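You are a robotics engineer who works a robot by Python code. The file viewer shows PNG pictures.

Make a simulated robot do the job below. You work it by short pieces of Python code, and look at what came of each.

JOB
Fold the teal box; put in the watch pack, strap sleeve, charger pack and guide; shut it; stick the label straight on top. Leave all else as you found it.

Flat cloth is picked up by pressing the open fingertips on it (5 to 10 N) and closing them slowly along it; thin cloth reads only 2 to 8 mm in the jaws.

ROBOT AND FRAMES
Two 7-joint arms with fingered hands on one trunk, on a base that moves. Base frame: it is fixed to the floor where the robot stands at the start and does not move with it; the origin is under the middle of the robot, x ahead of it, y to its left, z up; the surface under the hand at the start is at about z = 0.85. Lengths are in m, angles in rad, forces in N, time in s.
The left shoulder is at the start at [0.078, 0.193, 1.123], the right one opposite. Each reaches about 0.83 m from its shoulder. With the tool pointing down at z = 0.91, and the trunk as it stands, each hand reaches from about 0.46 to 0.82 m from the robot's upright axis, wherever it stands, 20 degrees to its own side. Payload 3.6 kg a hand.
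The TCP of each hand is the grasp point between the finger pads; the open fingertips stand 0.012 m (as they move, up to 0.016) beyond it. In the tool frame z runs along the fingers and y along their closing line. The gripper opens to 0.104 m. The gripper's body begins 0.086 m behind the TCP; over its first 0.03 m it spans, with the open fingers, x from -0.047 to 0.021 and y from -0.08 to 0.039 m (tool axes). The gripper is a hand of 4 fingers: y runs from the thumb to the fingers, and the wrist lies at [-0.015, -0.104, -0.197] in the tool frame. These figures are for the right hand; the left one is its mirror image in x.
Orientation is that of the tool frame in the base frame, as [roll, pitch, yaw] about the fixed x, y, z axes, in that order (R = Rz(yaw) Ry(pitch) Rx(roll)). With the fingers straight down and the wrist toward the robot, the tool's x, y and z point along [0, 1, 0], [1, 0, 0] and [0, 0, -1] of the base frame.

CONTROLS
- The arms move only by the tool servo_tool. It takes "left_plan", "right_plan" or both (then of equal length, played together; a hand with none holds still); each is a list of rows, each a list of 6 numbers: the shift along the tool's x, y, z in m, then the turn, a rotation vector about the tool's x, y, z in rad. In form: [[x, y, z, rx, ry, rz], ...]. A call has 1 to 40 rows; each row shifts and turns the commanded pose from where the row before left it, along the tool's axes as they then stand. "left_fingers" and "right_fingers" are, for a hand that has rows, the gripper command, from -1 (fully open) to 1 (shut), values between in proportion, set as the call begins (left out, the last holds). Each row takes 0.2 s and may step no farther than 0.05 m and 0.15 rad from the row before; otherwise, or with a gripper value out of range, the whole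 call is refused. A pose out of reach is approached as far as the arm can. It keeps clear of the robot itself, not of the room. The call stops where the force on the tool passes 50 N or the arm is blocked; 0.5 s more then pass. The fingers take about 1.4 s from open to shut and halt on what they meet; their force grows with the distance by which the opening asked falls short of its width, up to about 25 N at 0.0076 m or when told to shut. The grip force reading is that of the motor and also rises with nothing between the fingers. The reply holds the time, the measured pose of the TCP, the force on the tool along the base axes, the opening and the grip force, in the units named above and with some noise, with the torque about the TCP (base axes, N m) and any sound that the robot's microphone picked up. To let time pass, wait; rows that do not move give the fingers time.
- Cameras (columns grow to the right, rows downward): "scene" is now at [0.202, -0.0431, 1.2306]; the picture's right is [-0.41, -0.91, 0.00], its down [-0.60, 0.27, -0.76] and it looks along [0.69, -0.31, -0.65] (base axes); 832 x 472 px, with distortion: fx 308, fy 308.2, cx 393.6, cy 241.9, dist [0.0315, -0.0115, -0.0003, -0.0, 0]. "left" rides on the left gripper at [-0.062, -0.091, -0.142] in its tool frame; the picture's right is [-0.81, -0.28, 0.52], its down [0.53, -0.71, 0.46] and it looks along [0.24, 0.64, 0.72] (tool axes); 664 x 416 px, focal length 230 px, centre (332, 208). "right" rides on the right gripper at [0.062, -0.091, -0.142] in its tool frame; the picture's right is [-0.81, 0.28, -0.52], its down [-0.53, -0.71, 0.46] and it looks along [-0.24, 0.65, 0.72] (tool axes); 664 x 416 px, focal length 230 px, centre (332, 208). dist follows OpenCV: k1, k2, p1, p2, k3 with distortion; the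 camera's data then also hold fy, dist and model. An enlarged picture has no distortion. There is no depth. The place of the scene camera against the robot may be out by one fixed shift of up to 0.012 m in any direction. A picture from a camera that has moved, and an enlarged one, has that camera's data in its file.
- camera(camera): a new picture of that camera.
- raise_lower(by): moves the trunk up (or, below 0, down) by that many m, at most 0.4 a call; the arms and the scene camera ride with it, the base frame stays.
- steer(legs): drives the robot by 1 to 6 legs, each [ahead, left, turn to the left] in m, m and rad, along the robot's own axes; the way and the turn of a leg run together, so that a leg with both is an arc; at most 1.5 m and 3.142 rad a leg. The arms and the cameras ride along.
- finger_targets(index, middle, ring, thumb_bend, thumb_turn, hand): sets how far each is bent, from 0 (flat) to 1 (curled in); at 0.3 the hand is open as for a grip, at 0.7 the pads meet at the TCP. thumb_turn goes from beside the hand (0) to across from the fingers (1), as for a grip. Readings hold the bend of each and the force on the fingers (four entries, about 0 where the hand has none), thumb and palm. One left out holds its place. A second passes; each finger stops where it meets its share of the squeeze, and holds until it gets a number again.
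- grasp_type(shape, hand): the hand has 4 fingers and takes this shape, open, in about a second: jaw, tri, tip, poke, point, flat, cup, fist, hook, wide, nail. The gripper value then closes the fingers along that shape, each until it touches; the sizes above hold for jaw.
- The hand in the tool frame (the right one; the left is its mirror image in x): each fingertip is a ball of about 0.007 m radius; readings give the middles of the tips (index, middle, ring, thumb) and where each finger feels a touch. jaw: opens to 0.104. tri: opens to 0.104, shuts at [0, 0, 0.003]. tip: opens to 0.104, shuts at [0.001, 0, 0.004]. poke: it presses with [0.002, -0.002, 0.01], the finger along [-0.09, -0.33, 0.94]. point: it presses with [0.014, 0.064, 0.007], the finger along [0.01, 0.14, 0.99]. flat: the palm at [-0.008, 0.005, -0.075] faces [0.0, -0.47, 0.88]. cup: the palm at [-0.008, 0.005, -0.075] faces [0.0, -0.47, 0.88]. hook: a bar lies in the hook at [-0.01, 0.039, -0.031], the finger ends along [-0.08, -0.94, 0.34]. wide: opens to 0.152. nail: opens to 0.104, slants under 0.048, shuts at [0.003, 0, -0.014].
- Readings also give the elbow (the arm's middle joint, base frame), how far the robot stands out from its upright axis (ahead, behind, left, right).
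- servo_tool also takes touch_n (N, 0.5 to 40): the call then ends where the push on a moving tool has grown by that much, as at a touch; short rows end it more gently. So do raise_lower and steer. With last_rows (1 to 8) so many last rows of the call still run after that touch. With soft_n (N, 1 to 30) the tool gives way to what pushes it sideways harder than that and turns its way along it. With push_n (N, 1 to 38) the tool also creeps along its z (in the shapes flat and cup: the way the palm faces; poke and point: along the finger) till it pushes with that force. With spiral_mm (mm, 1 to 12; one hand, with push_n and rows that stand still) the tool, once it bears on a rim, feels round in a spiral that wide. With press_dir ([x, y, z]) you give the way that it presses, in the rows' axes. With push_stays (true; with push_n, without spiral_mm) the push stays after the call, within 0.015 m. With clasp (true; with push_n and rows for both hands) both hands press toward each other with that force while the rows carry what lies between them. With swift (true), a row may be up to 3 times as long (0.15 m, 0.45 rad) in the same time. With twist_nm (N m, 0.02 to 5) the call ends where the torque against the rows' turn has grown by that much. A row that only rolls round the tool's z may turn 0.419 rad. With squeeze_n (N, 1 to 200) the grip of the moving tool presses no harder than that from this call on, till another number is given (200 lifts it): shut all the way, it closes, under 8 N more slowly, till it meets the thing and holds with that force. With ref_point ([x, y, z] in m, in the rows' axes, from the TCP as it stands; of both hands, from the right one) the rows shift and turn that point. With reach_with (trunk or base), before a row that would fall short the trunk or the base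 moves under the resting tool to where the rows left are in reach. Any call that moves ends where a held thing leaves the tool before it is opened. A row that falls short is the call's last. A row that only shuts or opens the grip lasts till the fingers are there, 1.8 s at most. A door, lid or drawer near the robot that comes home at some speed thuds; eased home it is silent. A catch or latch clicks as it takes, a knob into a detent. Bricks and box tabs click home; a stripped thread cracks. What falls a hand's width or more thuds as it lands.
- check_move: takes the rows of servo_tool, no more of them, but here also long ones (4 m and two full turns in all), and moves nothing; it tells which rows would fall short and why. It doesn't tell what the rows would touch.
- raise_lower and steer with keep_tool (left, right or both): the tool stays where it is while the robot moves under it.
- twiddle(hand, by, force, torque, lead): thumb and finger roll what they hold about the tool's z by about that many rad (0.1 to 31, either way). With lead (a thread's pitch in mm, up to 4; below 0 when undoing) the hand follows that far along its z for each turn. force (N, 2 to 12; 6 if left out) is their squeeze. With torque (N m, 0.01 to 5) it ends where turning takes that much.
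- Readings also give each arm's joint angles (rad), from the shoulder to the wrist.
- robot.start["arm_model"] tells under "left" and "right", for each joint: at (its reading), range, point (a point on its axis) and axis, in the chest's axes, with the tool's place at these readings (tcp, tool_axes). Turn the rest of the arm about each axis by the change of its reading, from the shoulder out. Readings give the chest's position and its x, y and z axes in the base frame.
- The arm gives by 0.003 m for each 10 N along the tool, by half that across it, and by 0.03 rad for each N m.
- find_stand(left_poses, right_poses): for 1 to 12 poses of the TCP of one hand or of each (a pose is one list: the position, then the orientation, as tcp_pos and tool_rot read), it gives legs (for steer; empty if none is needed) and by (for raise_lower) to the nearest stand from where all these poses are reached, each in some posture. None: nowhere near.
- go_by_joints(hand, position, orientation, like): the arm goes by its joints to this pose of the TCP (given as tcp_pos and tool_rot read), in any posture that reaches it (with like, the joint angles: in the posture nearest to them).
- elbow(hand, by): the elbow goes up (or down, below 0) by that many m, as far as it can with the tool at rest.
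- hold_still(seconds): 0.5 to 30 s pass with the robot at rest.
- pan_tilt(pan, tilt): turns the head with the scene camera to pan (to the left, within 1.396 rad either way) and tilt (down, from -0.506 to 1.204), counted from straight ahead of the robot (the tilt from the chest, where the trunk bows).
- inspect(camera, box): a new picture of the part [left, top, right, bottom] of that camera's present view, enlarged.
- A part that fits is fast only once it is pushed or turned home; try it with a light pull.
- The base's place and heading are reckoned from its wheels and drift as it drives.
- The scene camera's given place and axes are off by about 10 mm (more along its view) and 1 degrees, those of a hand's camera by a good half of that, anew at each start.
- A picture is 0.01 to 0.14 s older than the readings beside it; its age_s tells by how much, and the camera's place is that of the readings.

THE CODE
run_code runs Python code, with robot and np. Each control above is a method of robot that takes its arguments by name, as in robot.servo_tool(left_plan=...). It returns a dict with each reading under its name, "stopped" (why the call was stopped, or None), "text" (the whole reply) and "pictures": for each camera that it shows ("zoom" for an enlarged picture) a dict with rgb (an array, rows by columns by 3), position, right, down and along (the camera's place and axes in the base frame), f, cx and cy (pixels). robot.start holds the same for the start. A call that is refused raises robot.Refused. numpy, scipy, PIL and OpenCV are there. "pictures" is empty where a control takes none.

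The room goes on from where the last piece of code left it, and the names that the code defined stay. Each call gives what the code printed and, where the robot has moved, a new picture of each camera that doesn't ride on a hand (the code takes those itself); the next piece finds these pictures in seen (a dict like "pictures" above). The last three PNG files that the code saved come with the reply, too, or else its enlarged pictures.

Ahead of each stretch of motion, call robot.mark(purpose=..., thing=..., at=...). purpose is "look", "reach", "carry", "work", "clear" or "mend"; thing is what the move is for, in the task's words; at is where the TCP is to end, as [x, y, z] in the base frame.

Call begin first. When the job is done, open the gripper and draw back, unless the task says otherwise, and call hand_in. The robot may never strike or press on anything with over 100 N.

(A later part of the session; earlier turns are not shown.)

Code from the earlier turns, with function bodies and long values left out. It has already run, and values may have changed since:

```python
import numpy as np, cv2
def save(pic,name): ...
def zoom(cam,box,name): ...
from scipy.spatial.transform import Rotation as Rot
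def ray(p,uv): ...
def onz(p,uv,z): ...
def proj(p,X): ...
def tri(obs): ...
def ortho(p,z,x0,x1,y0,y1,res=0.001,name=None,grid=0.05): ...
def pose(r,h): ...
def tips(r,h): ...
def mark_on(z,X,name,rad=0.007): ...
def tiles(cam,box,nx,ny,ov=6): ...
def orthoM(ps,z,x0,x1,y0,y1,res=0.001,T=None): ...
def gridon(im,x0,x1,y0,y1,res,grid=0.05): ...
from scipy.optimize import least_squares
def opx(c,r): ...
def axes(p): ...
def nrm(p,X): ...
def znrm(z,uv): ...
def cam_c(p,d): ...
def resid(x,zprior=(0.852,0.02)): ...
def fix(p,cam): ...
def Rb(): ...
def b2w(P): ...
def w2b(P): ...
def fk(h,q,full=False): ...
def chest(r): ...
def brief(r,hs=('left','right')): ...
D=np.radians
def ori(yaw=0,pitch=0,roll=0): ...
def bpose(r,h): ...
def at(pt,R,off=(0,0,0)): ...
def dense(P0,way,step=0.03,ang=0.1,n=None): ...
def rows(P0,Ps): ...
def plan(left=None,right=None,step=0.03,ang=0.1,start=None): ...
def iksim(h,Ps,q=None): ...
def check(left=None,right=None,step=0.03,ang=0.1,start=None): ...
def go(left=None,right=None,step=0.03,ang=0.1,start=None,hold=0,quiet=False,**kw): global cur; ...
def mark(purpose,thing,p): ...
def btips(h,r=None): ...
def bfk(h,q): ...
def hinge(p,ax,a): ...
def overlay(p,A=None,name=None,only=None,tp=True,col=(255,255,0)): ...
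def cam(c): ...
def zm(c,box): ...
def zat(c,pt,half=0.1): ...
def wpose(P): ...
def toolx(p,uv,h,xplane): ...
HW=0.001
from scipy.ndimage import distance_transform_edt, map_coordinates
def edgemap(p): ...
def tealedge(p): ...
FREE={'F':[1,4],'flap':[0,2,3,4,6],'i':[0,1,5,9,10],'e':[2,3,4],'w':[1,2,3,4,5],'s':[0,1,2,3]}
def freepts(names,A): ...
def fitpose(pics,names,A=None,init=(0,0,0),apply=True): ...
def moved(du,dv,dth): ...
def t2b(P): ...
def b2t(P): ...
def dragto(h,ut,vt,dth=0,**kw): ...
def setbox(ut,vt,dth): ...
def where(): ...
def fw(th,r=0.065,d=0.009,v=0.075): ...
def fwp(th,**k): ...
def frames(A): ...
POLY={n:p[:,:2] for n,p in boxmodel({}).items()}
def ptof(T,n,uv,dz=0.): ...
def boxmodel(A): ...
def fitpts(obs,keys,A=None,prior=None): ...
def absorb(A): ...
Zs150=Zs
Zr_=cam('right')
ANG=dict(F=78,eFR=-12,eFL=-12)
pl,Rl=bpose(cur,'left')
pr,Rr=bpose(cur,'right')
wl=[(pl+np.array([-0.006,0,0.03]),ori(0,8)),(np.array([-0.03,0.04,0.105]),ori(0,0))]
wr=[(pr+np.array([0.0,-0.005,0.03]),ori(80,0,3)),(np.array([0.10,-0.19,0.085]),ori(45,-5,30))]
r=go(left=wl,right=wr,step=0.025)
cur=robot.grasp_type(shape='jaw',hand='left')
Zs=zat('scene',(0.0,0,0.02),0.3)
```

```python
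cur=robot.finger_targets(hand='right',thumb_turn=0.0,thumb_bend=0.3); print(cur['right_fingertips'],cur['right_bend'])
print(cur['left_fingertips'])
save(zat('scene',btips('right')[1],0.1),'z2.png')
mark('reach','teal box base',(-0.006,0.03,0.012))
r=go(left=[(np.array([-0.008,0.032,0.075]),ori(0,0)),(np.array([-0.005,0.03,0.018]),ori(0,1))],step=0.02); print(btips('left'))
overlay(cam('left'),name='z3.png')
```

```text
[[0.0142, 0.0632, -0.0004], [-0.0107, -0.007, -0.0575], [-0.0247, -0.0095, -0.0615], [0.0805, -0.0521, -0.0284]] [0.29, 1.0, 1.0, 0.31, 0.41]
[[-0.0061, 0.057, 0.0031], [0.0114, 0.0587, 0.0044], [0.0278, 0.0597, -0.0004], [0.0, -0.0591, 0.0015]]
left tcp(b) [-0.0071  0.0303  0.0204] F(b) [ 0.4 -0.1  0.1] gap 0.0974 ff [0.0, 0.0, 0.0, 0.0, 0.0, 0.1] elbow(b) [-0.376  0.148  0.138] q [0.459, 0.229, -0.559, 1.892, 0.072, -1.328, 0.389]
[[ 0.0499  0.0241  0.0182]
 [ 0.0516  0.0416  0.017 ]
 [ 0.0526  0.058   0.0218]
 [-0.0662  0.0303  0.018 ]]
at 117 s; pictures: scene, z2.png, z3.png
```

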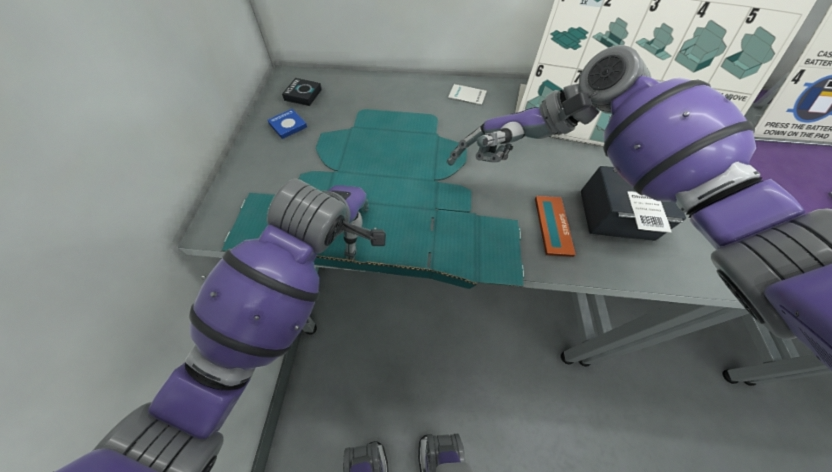

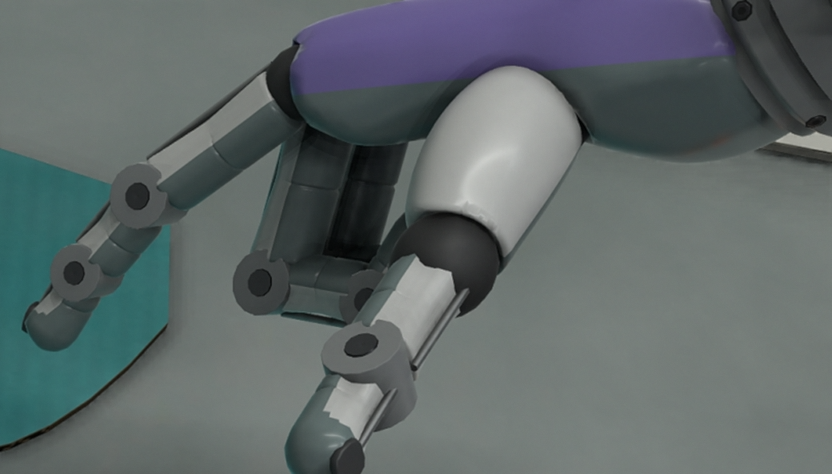

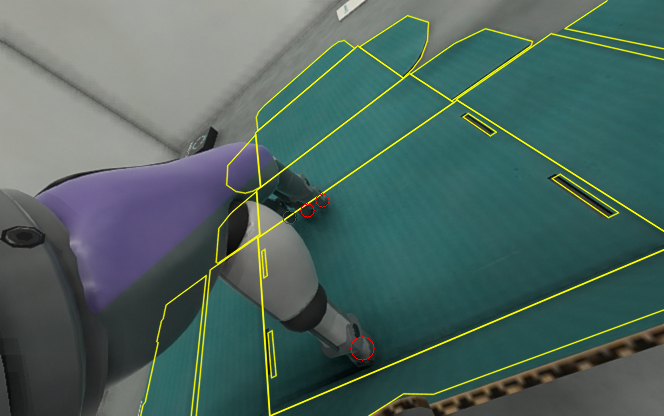

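```python
mark('work','teal box',(-0.038,0.028,0.011))
r=go(left=[(np.array([-0.008,0.03,0.013]),ori(0,1))],step=0.01,push_n=3,hold=3); print(btips('left'))
pl,Rl=bpose(cur,'left')
r=go(left=[(pl+np.array([-0.030,0.0,0]),ori(1.4,1))],step=0.005,push_n=3,hold=1); print(btips('left'),r.get('left_touch'))
Zs=zat('scene',(0.0,0,0.02),0.3); fitpose([Zs],['iL','iR','eBR','wL','flap','s-1R','s1R'],A={},init=(-0.027,0,0)); where(); overlay(Zs,name='z1.png'); overlay(cam('right'),name='z2.png'); print(btips('left'),cur['right_fingertips'])
```

```text
left tcp(b) [-0.0061  0.0304  0.0116] F(b) [-0.5  0.5  3. ] gap 0.0968 ff [0.0, 2.6, 0.1, 0.1, 0.9, 0.0] elbow(b) [-0.377  0.145  0.135] q [0.445, 0.23, -0.56, 1.878, 0.061, -1.293, 0.393]
[[ 0.0509  0.0243  0.0098]
 [ 0.0527  0.0418  0.0086]
 [ 0.0535  0.0582  0.0135]
 [-0.0652  0.0304  0.0088]]
left tcp(b) [-0.0359  0.0313  0.0135] F(b) [ 3.5 -0.4  4.3] gap 0.0946 ff [0.0, 0.7, 0.1, 0.1, 5.3, 0.1] elbow(b) [-0.405  0.151  0.132] q [0.365, 0.257, -0.552, 1.983, 0.037, -1.328, 0.426]
[[ 0.0213  0.0267  0.0112]
 [ 0.0213  0.0436  0.0105]
 [ 0.0231  0.0606  0.0144]
 [-0.0871  0.0291  0.0095]] [None, [0.0133, 0.0611, 0.0111], None, [-0.0019, -0.056, 0.0105]]
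fit du,dv,deg [-0.0183 -0.0005  0.2145] inliers 121 of 202
box in table frame [-0.128  -0.0012] -1.23
[[ 0.0397  0.027   0.0112]
 [ 0.0398  0.044   0.0105]
 [ 0.0416  0.061   0.0144]
 [-0.0687  0.0299  0.0095]] [[0.0142, 0.0632, -0.0004], [-0.0107, -0.007, -0.0575], [-0.0247, -0.0095, -0.0615], [0.1084, -0.0278, -0.08]]
at 121 s; pictures: scene, z1.png, z2.png
```

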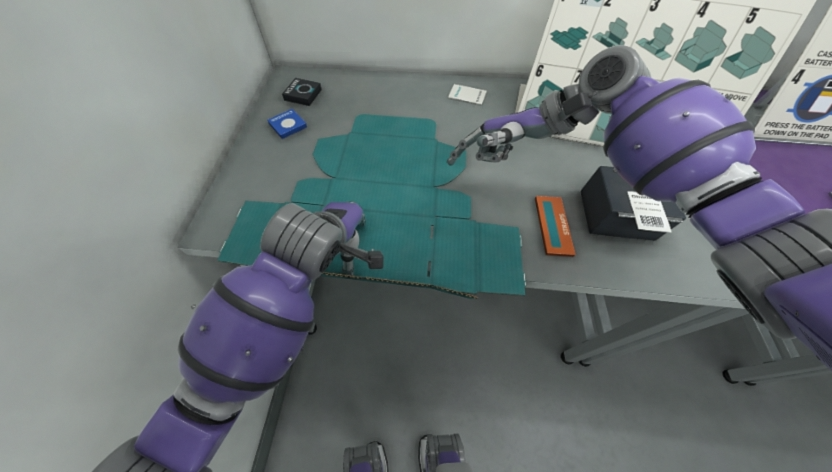

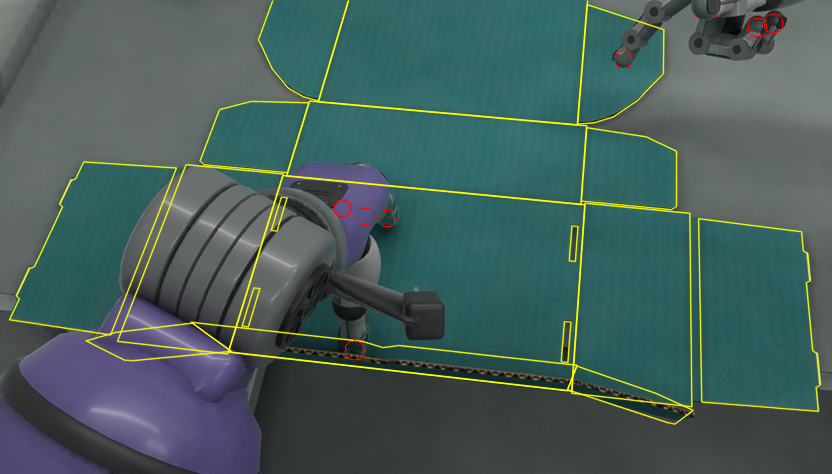

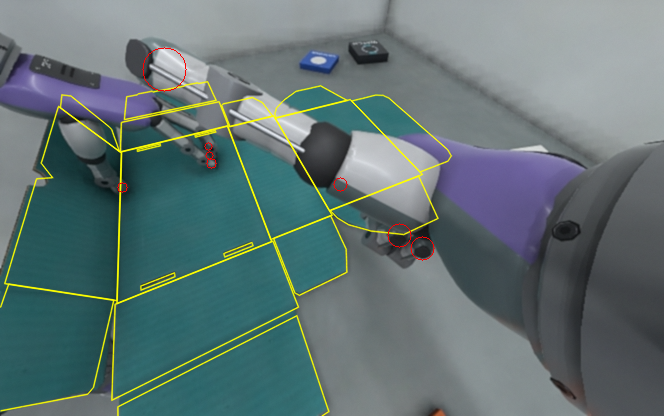

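```python
IR=np.array([0.0142,0.0632,-0.0004]); RP=ori(0,-12,57)
print(t2b([-0.1738,0.03,0]))
wr=[at((0.225,-0.19,0.075),ori(12,-10,50),IR),at((0.233,-0.21,0.041),RP,IR)]
check(right=wr+[at((0.233,-0.148,0.041),RP,IR)])
mark('reach','teal box lid wing',wr[-1][0])
r=go(right=wr,step=0.02); print(btips('right'))
pl,Rl=bpose(cur,'left'); piv=t2b([-0.1738,0.03,0])
def rock(a,P=None):
    P=P or (pl,Rl); Q=Rot.from_euler('y',-D(a)).as_matrix(); return (piv+Q@(P[0]-piv),Q@P[1])
mark('work','teal box',rock(16)[0])
r=go(left=[rock(a) for a in(4,8,12,16.5)],ang=0.04,push_n=8,push_stays=True,hold=2); print(btips('left'),r.get('left_touch'))
A=dict(ANG,tu=piv[0],tilt=-16)
Zs=zat('scene',(0.05,0,0.02),0.3); overlay(Zs,A,name='z1.png'); Zr_=cam('right'); overlay(Zr_,A,name='z2.png')
```

```text
[-0.0464  0.0303  0.    ]
right 13 rows; sim q [ 0.67  0.51 -0.3   1.13  1.56 -0.87  0.06] err 0.0 elbow end [-0.169 -0.41   0.194] v range [-0.439 -0.41 ] min w 0.194 wrist [ 0.11  -0.355  0.14 ]
every row is in reach
right 
right tcp(b) [ 0.1698 -0.2278  0.0357] F(b) [-0.1 -0.2 -0.6] gap 0.1389 ff [0.1, 0.1, 0.0, 0.0, 0.0, 0.0] elbow(b) [-0.176 -0.434  0.202] q [0.653, 0.579, -0.209, 1.061, 1.646, -0.969, -0.058]
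[[ 0.2316 -0.2092  0.0407]
 [ 0.175  -0.282   0.0583]
 [ 0.1735 -0.2933  0.0489]
 [ 0.1591 -0.239   0.1724]]
left tcp(b) [-0.0224  0.0303  0.0194] F(b) [ 1.7  0.1 10.3] gap 0.0915 ff [0.0, 1.6, 0.0, 0.0, 11.0, 0.0] elbow(b) [-0.447  0.152  0.128] q [0.169, 0.312, -0.546, 2.072, -0.175, -0.974, 0.511]
[[ 0.0331  0.0253  0.0331]
 [ 0.036   0.0422  0.0327]
 [ 0.0341  0.0593  0.0368]
 [-0.0727  0.0291  0.0022]] [None, [0.0139, 0.0613, 0.0125], None, [-0.0005, -0.0567, 0.0093]]
at 128 s; pictures: scene, z1.png, z2.png
```

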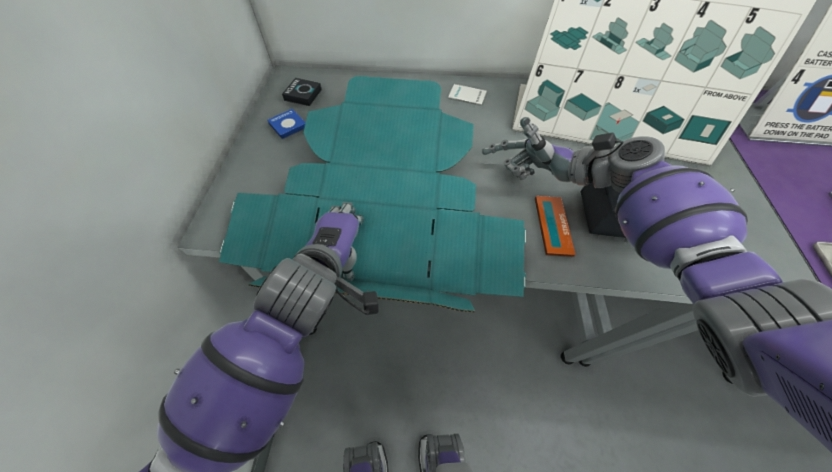

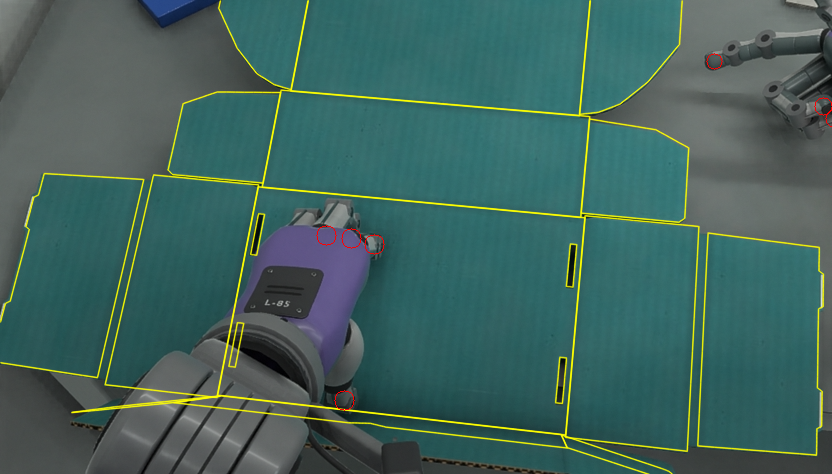

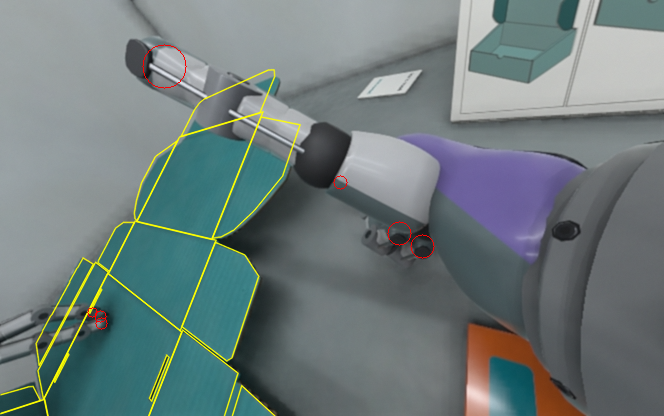

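```python
mark('reach','teal box lid wing',at((0.233,-0.142,0.046),RP,IR)[0])
r=go(right=[at((0.233,-0.16,0.039),RP,IR),at((0.233,-0.142,0.039),RP,IR),at((0.233,-0.142,0.047),RP,IR)],step=0.015); print(btips('right')[0])
mark('work','teal box back wall',rock(0)[0])
P1=bpose(cur,'left')
r=go(left=[rock(a,P1) for a in(-4,-8,-12,-16.5)],ang=0.04,push_n=13,push_stays=True,hold=2); print(btips('left'),r.get('left_touch')); brief(r,['right']); print(r.get('right_touch'))
A=dict(ANG,B=22)
Zs=zat('scene',(0.08,0,0.02),0.33); overlay(Zs,A,name='z1.png'); Zr_=cam('right'); overlay(Zr_,A,name='z2.png'); overlay(cam('left'),A,name='z3.png')
```

```text
right tcp(b) [ 0.1716 -0.1599  0.0438] F(b) [ 0.5 -0.9  0. ] gap 0.1388 ff [0.3, 0.1, 0.1, 0.0, 0.0, 0.0] elbow(b) [-0.167 -0.412  0.197] q [0.679, 0.517, -0.316, 1.155, 1.532, -0.852, 0.115]
[ 0.2336 -0.1417  0.0489]
left tcp(b) [-0.0167  0.0312  0.0135] F(b) [ 0.9  0.3 12.9] gap 0.0914 ff [0.1, 6.7, 0.0, 0.0, 8.9, 0.0] elbow(b) [-0.389  0.147  0.132] q [0.356, 0.255, -0.55, 1.979, 0.028, -1.307, 0.419]
[[ 0.0404  0.026   0.012 ]
 [ 0.0413  0.0435  0.0118]
 [ 0.0425  0.0599  0.0153]
 [-0.0699  0.0292  0.0101]] [None, [0.0112, 0.0621, 0.0111], None, [-0.0021, -0.0596, 0.0085]]
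right tcp(b) [ 0.1722 -0.1598  0.044 ] F(b) [-0.4 -0.6 -2.7] gap 0.1391 ff [1.9, 0.0, 0.0, 0.0, 0.1, 0.0] elbow(b) [-0.167 -0.41   0.195] q [0.681, 0.517, -0.318, 1.15, 1.534, -0.855, 0.119]
[[0.0195, 0.0507, -0.0374], None, None, None]
at 133 s; pictures: scene, z1.png, z2.png, z3.png
```

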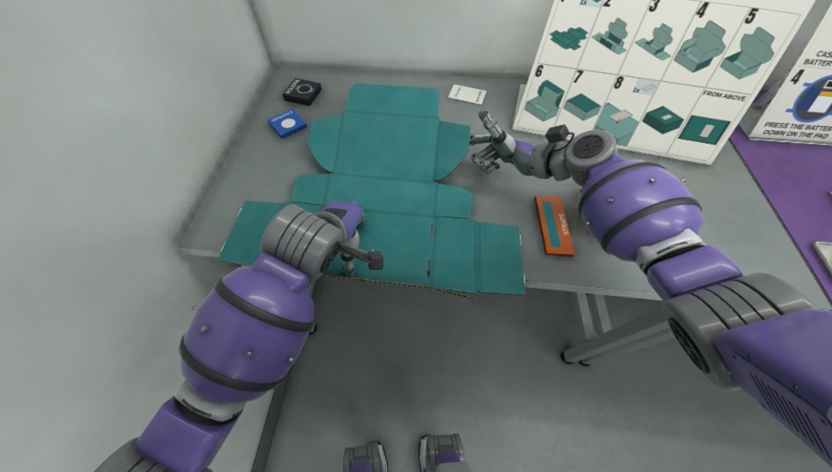

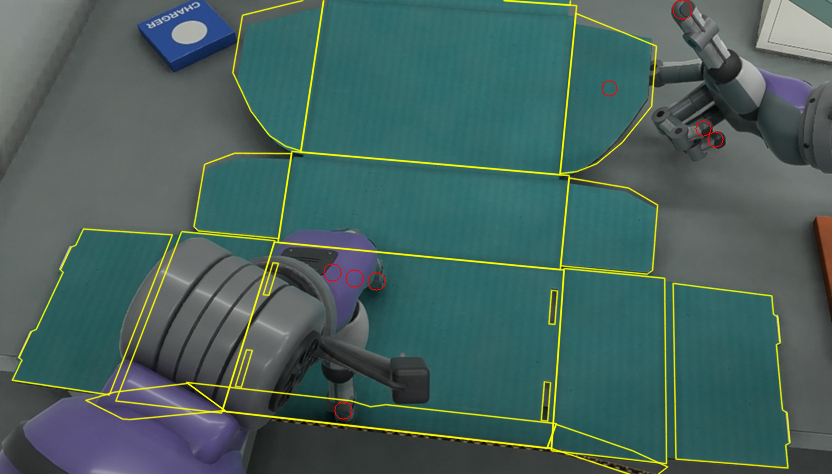

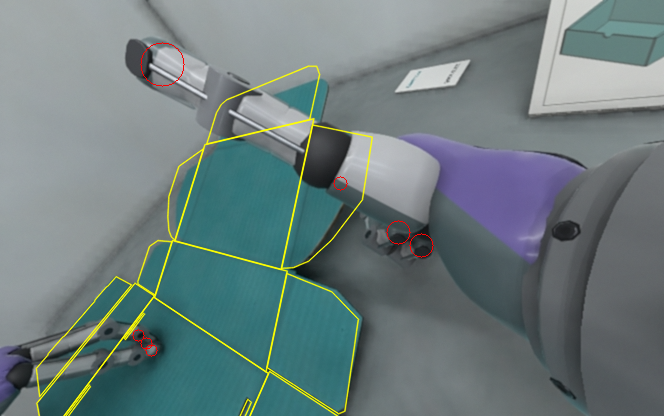

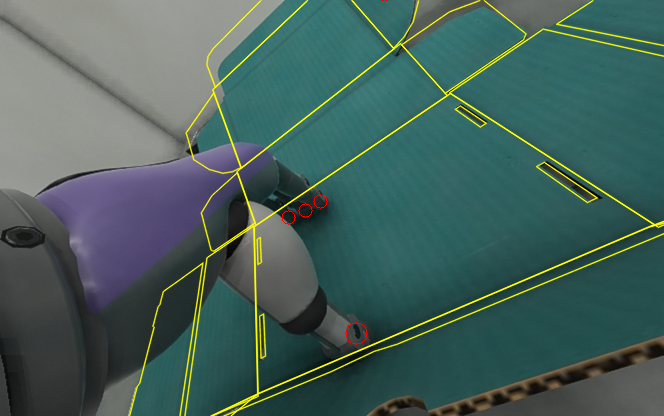

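```python
def bw(a,r=0.164,v=-0.142,R=None): return at((0.0765+r*np.cos(D(a)),v,0.001+r*np.sin(D(a))),RP if R is None else R,IR)
check(right=[bw(a) for a in range(25,150,12)])
mark('work','teal box back wall',bw(60)[0])
r=go(right=[bw(a) for a in(24,33,42,51,60)],step=0.015,hold=1); print(r.get('right_touch')); brief(r,['left'])
A=dict(ANG,F=62,B=55,lid=5,wR=15)
Zs=zat('scene',(0.08,0,0.06),0.33); overlay(Zs,A,name='z1.png'); Zr_=cam('right'); overlay(Zr_,A,name='z2.png')
```

```text
right 21 rows; sim q [-0.39  0.82 -0.08  2.33  1.04 -0.5   0.75] err 0.0 elbow end [-0.389 -0.544  0.241] v range [-0.546 -0.426] min w 0.197 wrist [-0.181 -0.349  0.194]
every row is in reach
right 
right tcp(b) [ 0.0967 -0.1615  0.1374] F(b) [ 1.  -1.8 -1.4] gap 0.1404 ff [2.3, 0.1, 0.0, 0.0, 0.0, 0.0] elbow(b) [-0.217 -0.486  0.211] q [0.454, 0.747, -0.255, 1.777, 1.372, -0.846, 0.627]
[[0.016, 0.0601, 0.0007], None, None, None]
left tcp(b) [-0.0154  0.031   0.0121] F(b) [ 0.9  1.3 14. ] gap 0.0922 ff [0.0, 7.4, 0.0, 0.1, 7.9, 0.1] elbow(b) [-0.389  0.147  0.132] q [0.356, 0.253, -0.55, 1.977, 0.024, -1.304, 0.419]
at 138 s; pictures: scene, z1.png, z2.png
```

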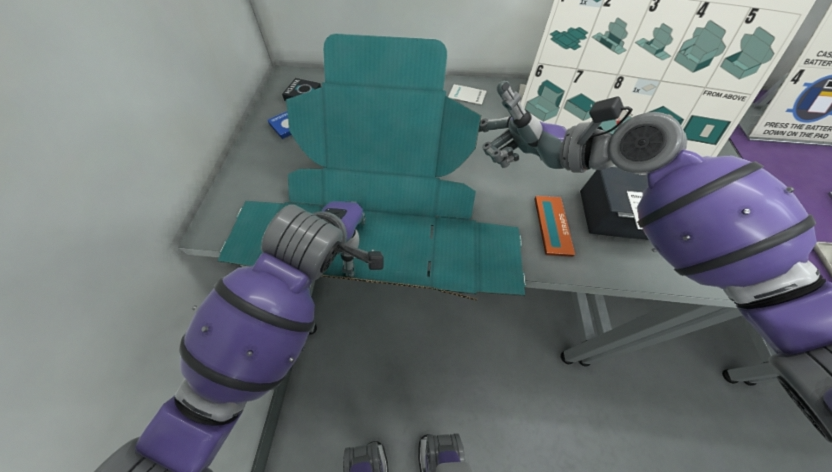

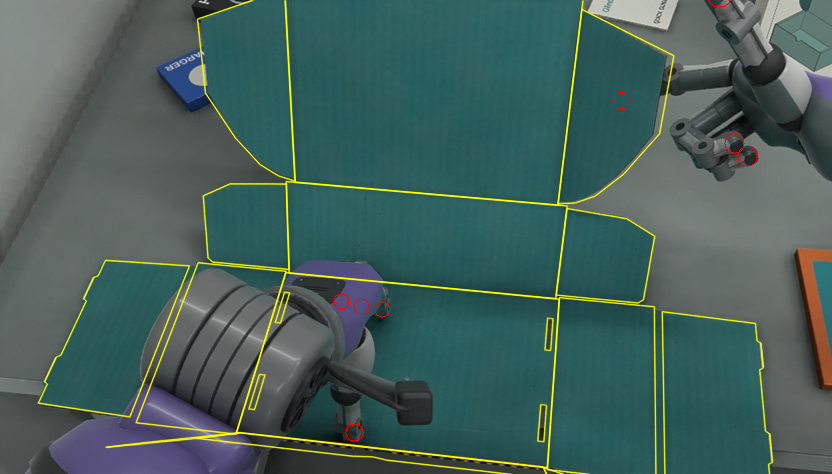

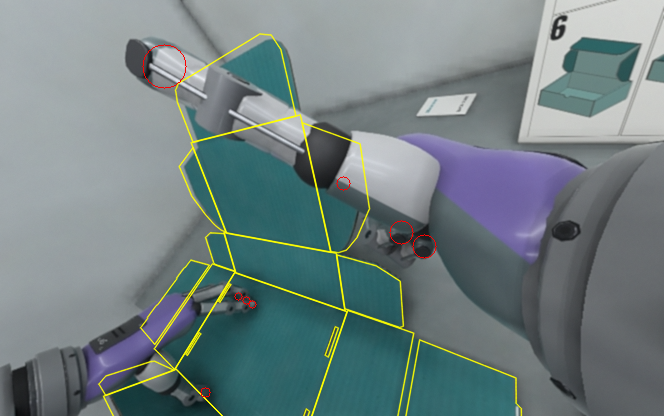

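```python
mark('work','teal box back wall',bw(107)[0])
r=go(right=[bw(a) for a in(70,80,90,99,107)],step=0.018,hold=1); print(r.get('right_touch')); brief(r,['left'])
A=dict(ANG,F=62,B=102,lid=5,wR=25)
Zs=zat('scene',(0.04,0,0.08),0.33); overlay(Zs,A,name='z1.png'); Zr_=cam('right'); overlay(Zr_,A,name='z2.png'); overlay(cam('left'),A,name='z3.png')
```

```text
right tcp(b) [-0.0335 -0.1605  0.153 ] F(b) [ 0.9 -0.1  0. ] gap 0.1399 ff [1.6, 0.0, 0.0, 0.0, 0.0, 0.1] elbow(b) [-0.309 -0.541  0.233] q [-0.031, 0.89, -0.066, 2.276, 1.178, -0.709, 0.899]
[[0.0131, 0.0612, 0.0037], None, None, None]
left tcp(b) [-0.0156  0.0308  0.0119] F(b) [ 1.2  0.8 13.5] gap 0.0923 ff [0.0, 7.2, 0.1, 0.0, 7.3, 0.0] elbow(b) [-0.385  0.148  0.13 ] q [0.361, 0.253, -0.55, 1.979, 0.028, -1.312, 0.417]
at 141 s; pictures: scene, z1.png, z2.png, z3.png
```

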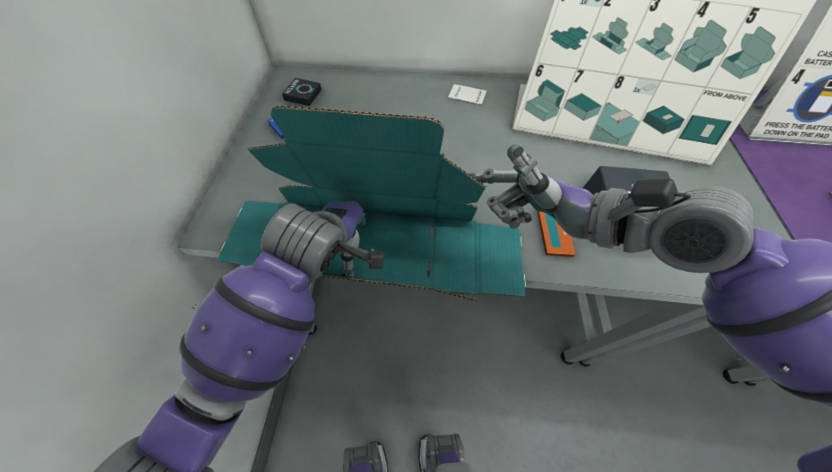

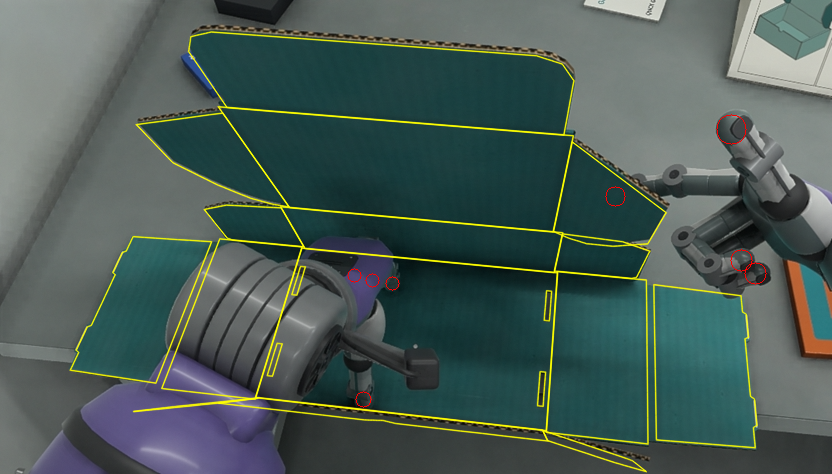

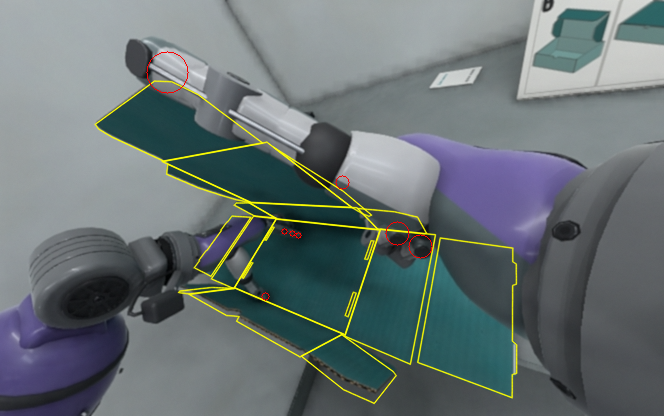

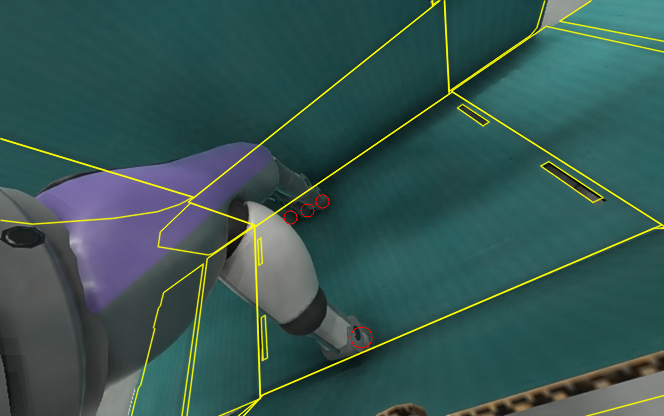

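```python
r=go(right=[bw(a) for a in(96,84,72,62,54)],step=0.022,hold=1); print(r.get('right_touch'))
Zr_=cam('right'); overlay(Zr_,dict(F=65,B=50,lid=3,wR=13),name='z1.png')
pl,Rl=bpose(cur,'left')
PL=(np.array([0.012,0.238,0.017]),ori(-12,1))
wl=[(pl+np.array([0.008,0.005,0.02]),ori(0,1)),(np.array([0.002,0.12,0.035]),ori(-5,1)),(PL[0]+np.array([0,-0.01,0.012]),PL[1]),PL]
check(left=wl)
```

```text
right tcp(b) [ 0.1098 -0.1595  0.1277] F(b) [ 0.9 -0.3  0.5] gap 0.1393 ff [0.3, 0.0, 0.0, 0.0, 0.1, 0.1] elbow(b) [-0.205 -0.476  0.212] q [0.506, 0.738, -0.297, 1.695, 1.419, -0.836, 0.56]
[[0.0179, 0.0444, -0.0406], None, None, None]
left 9 rows; sim q [ 0.51  0.64 -0.29  1.65  0.8  -1.06 -0.18] err 0.0 elbow end [-0.379  0.27   0.193] v range [0.153 0.27 ] min w 0.135 wrist [-0.09   0.275  0.212]
every row is in reach
left
at 146 s; pictures: scene, z1.png
```

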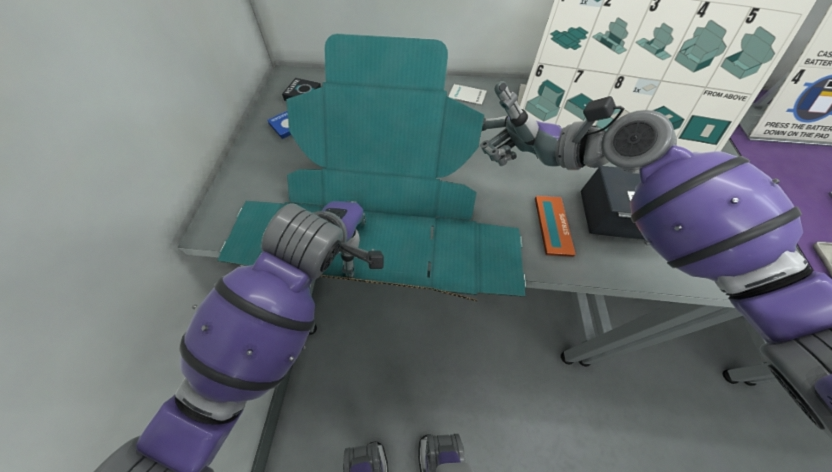

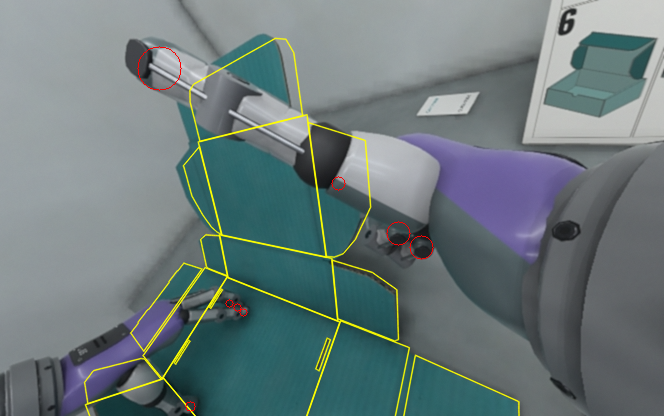

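```python
mark('reach','teal box left side wall',PL[0]-np.array([0,0,0.005]))
r=go(left=wl,step=0.025,left_fingers=-0.65)
r=robot.servo_tool(left_plan=[[0]*6]*5,push_n=18,push_stays=True); cur=r; brief(r); print(btips('left'))
Zs=zat('scene',(0.03,0,0.04),0.33); fitpose([Zs],['iR','s-1R','s1R','s1L'],A={}); where()
A=dict(F=70,eFR=-12,eFL=-12,B=56,wR=13); overlay(Zs,A,name='z1.png'); overlay(cam('left'),A,name='z2.png')
```

```text
left tcp(b) [0.0103 0.2384 0.0131] F(b) [-0.8 -1.3  3.3] gap 0.0856 ff [0.0, 3.8, 0.0, 0.0, 1.0, 0.0] elbow(b) [-0.382  0.27   0.193] q [0.504, 0.639, -0.291, 1.642, 0.799, -1.056, -0.19]
left tcp(b) [0.0121 0.2381 0.0121] F(b) [-3.9 -3.7 19.4] gap 0.0862 ff [0.0, 11.1, 0.0, 0.1, 7.6, 0.1] elbow(b) [-0.379  0.269  0.193] q [0.506, 0.637, -0.293, 1.637, 0.799, -1.047, -0.195]
right tcp(b) [ 0.1086 -0.1616  0.1279] F(b) [ 0.1  0.3 -1. ] gap 0.1393 ff [0.4, 0.0, 0.1, 0.1, 0.0, 0.1] elbow(b) [-0.205 -0.476  0.212] q [0.504, 0.74, -0.297, 1.698, 1.417, -0.834, 0.562]
[[ 0.06    0.2214  0.0089]
 [ 0.062   0.2389  0.0089]
 [ 0.0669  0.2541  0.013 ]
 [-0.0388  0.2491  0.0077]]
fit du,dv,deg [-0.0025 -0.0003 -0.1236] inliers 65 of 79
box in table frame [-0.1305 -0.0015] -1.35
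at 150 s; pictures: scene, z1.png, z2.png
```

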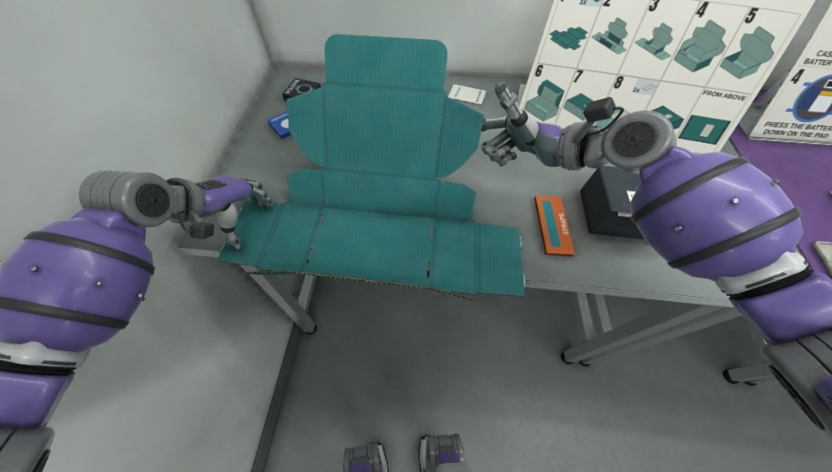

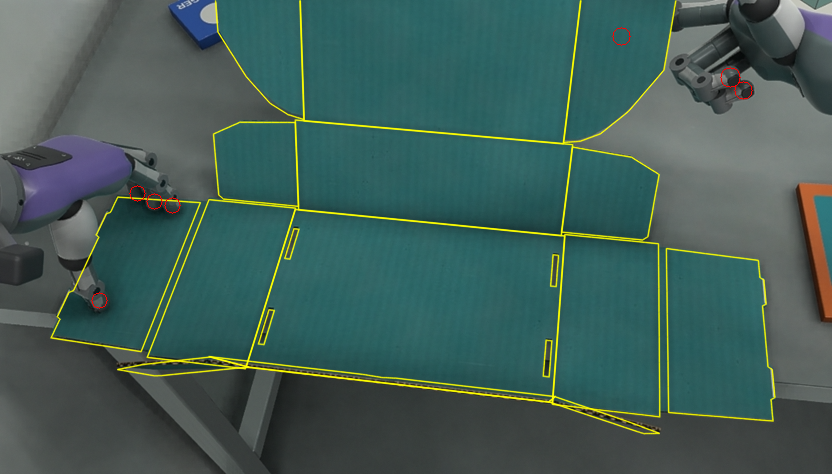

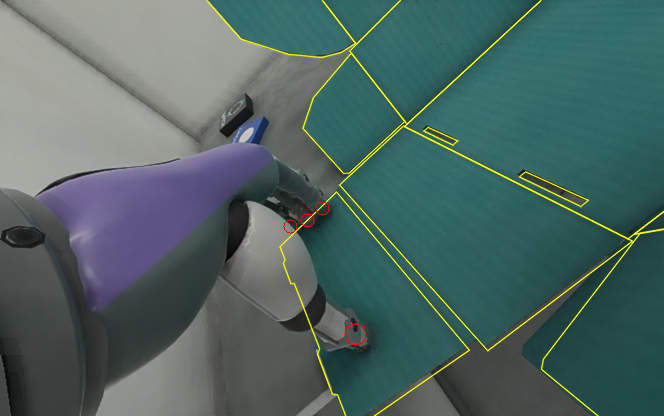

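```python
mark('work','teal box back wall',bw(141)[0])
r=go(right=[bw(a) for a in(64,76,88,100,111,121,131,141)],step=0.02,hold=1); print(r.get('right_touch')); brief(r,['left'])
A=dict(F=67,eFR=-10,eFL=-10,B=135,lid=4,wR=25)
Zs=zat('scene',(-0.03,0,0.08),0.33); overlay(Zs,A,name='z1.png'); Zr_=cam('right'); overlay(Zr_,A,name='z2.png'); Zl_=cam('left'); overlay(Zl_,A,name='z3.png')
```

```text
right tcp(b) [-0.1114 -0.1574  0.0973] F(b) [1.9 0.9 0.4] gap 0.1395 ff [1.6, 0.0, 0.0, 0.1, 0.1, 0.0] elbow(b) [-0.376 -0.547  0.243] q [-0.361, 0.829, -0.084, 2.347, 1.014, -0.51, 0.812]
[[0.0122, 0.0626, 0.0028], None, None, None]
left tcp(b) [0.0126 0.2398 0.0119] F(b) [-4.4 -1.7 17.6] gap 0.0855 ff [0.1, 10.4, 0.0, 0.1, 6.9, 0.0] elbow(b) [-0.377  0.269  0.193] q [0.506, 0.637, -0.293, 1.637, 0.794, -1.052, -0.187]
at 154 s; pictures: scene, z1.png, z2.png, z3.png
```

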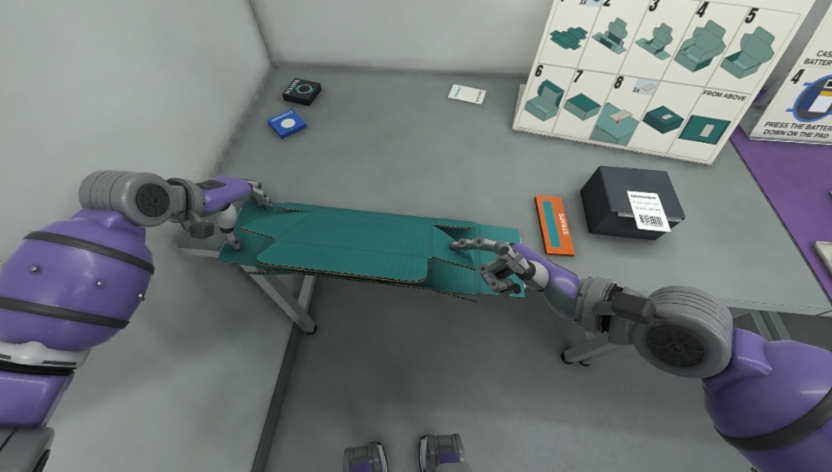

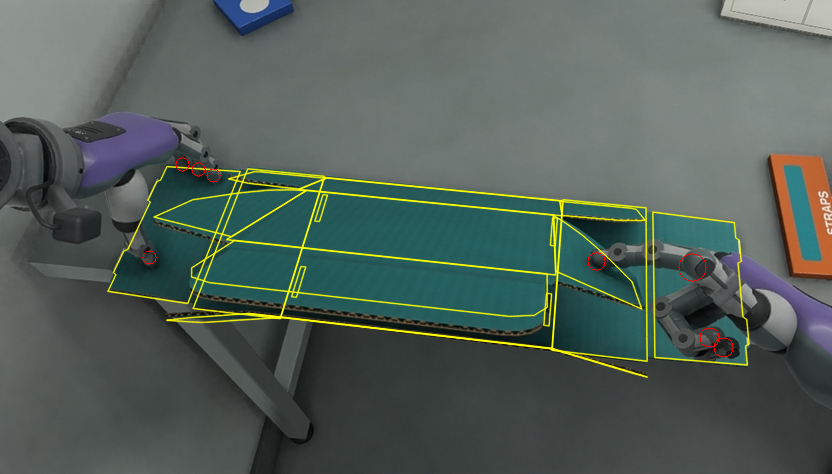

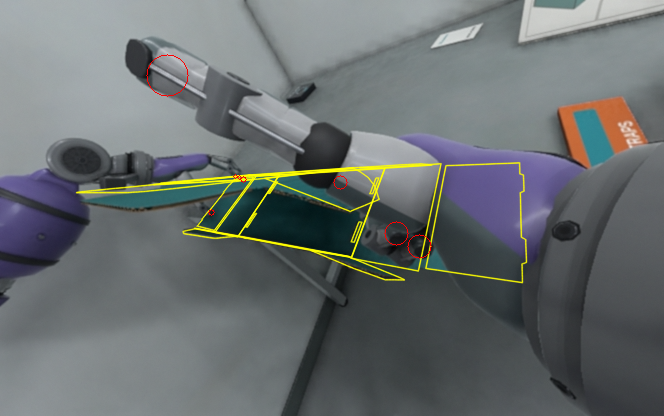

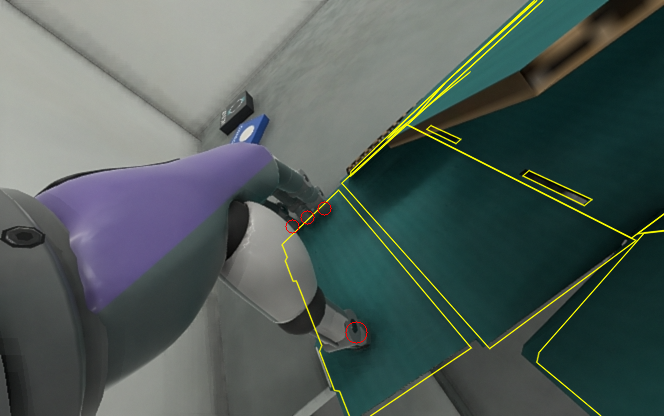

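```python
r=go(right=[bw(a) for a in(146,151)],step=0.008,hold=1); print(r.get('right_touch'))
A=dict(F=67,eFR=-10,eFL=-10,B=141,lid=12,wR=15)
Zs=zat('scene',(-0.03,0,0.08),0.25); overlay(Zs,A,name='z1.png'); Zl_=cam('left'); overlay(Zl_,A,name='z2.png')
mark('clear','teal box back wall',bw(72)[0])
r=go(right=[bw(a) for a in(140,128,116,104,92,82,73)],step=0.025,hold=1); print(r.get('right_touch'))
A=dict(F=67,eFR=-10,eFL=-10,B=76,lid=5,wR=13)
Zs=zat('scene',(0.04,0,0.1),0.33); overlay(Zs,A,name='z3.png')
```

```text
right tcp(b) [-0.1294 -0.1623  0.0783] F(b) [ 1.6 -0.4  1.8] gap 0.1391 ff [2.3, 0.0, 0.0, 0.0, 0.1, 0.0] elbow(b) [-0.388 -0.549  0.247] q [-0.428, 0.834, -0.119, 2.318, 1.021, -0.419, 0.738]
[[0.0134, 0.0648, 0.0027], None, None, None]
right tcp(b) [ 0.0648 -0.1588  0.1513] F(b) [ 0.5 -0.2 -0.7] gap 0.1388 ff [0.0, 0.1, 0.0, 0.0, 0.0, 0.0] elbow(b) [-0.234 -0.505  0.223] q [0.365, 0.838, -0.246, 1.948, 1.328, -0.796, 0.766]
None
at 159 s; pictures: scene, z1.png, z2.png, z3.png
```

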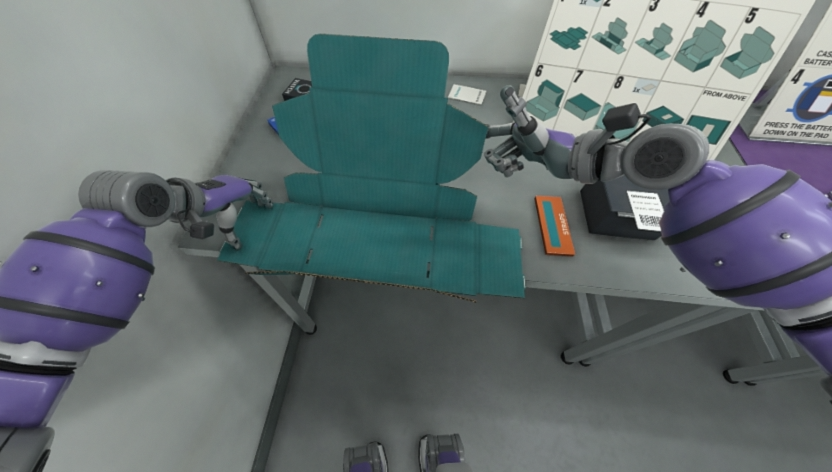

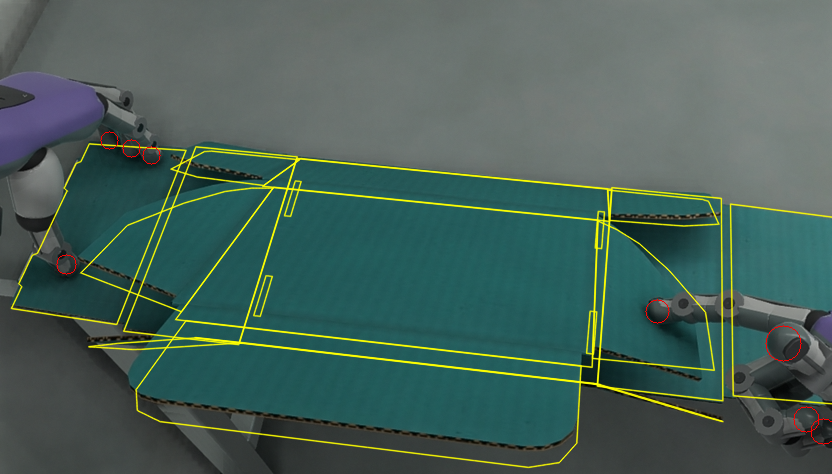

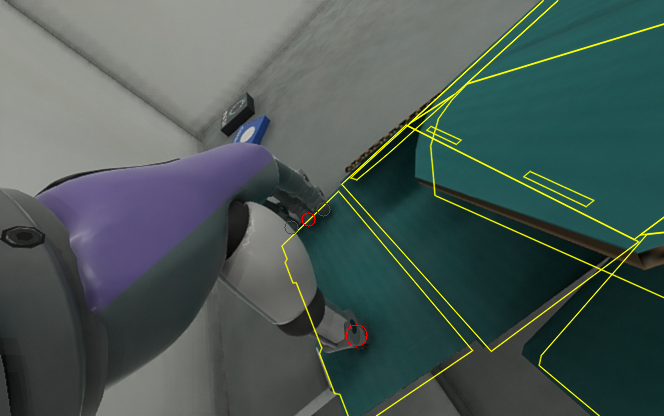

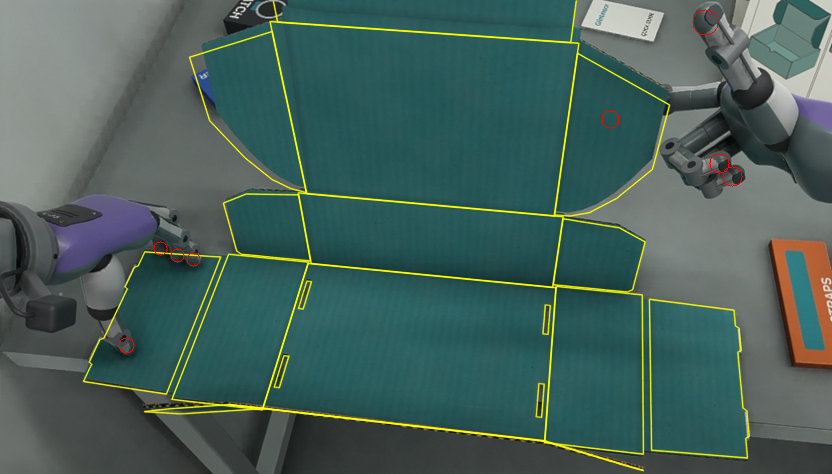

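```python
FREE.update({'F':[1,4],'lid':[],'B':[]})
def fitang(pics,keys,names,A=None,scales=(4,1.5,0.7),show=True):
    A=dict(ANG if A is None else A); E=[tealedge(p) for p in pics]
    PP={}
    for n in names:
        poly=POLY[n]; out=[]
        for i in FREE.get(n,FREE.get(n[0])):
            a,b=poly[i],poly[(i+1)%len(poly)]; k=max(2,int(np.linalg.norm(b-a)/0.005)); out.append(np.linspace(a,b,k+2)[1:-1])
        q=np.concatenate(out); PP[n]=np.c_[q,np.full(len(q),HW+0.001),np.ones(len(q))]
    v0=np.array([A.get(k,0.) for k in keys],float)
    def res(v):
        T=frames({**A,**dict(zip(keys,v))}); X=b2w(np.concatenate([(PP[n]@T[n].T)[:,:3] for n in names])); out=[]
        for p,e in zip(pics,E):
            uv=proj(p,X); dep=(X-p['position'])@p['along']
            ok=(uv[:,0]>2)&(uv[:,0]<e.shape[1]-3)&(uv[:,1]>2)&(uv[:,1]<e.shape[0]-3)&(dep>0.02)
            out.append(np.where(ok,map_coordinates(e,[uv[:,1],uv[:,0]],order=1,mode='nearest')*dep/p['f']*1000,3.))
        return np.r_[np.concatenate(out),(v-v0)*0.05]
    v=v0.copy()
    for fs in scales: v=least_squares(res,v,loss='cauchy',f_scale=fs,jac=lambda d_:np.stack([(res(d_+e_)-res(d_-e_))/0.5 for e_ in np.eye(len(v))*0.25],1)).x
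    rr=res(v)
    if show: print({k:round(float(a),1) for k,a in zip(keys,v)},'inliers',int((np.abs(rr)<1).sum()),'of',len(rr))
    return {**A,**dict(zip(keys,map(float,v)))}
A=dict(F=66,eFR=-10,eFL=-10,B=74,lid=2,wR=10)
for i in range(2):
    Zs=zat('scene',(0.06,0,0.1),0.36); Zf=zat('scene',(-0.1,0,0.04),0.24)
    A=fitang([Zs],['B','lid','flap','wL','wR','eBL','eBR'],['flap','wL','wR','eBL','eBR'],A); A=fitang([Zf],['F','eFL','eFR'],['F','eFL','eFR'],A); print(cur['time_s'])
    if i==0: cur=robot.hold_still(seconds=20)
ANG=A; overlay(Zs,name='z1.png'); overlay(Zf,name='z2.png')
```

```text
{'B': 71.7, 'lid': 2.1, 'flap': 5.9, 'wL': -2.2, 'wR': 14.4, 'eBL': -1.7, 'eBR': 2.5} inliers 102 of 189
{'F': 67.8, 'eFL': -8.8, 'eFR': -3.1} inliers 60 of 91
159.3
{'B': 71.3, 'lid': 2.2, 'flap': 6.4, 'wL': -1.6, 'wR': 15.4, 'eBL': -1.4, 'eBR': 3.4} inliers 105 of 189
{'F': 67.7, 'eFL': -8.7, 'eFR': -3.1} inliers 58 of 91
179.3
at 179 s; pictures: scene, z1.png, z2.png
```

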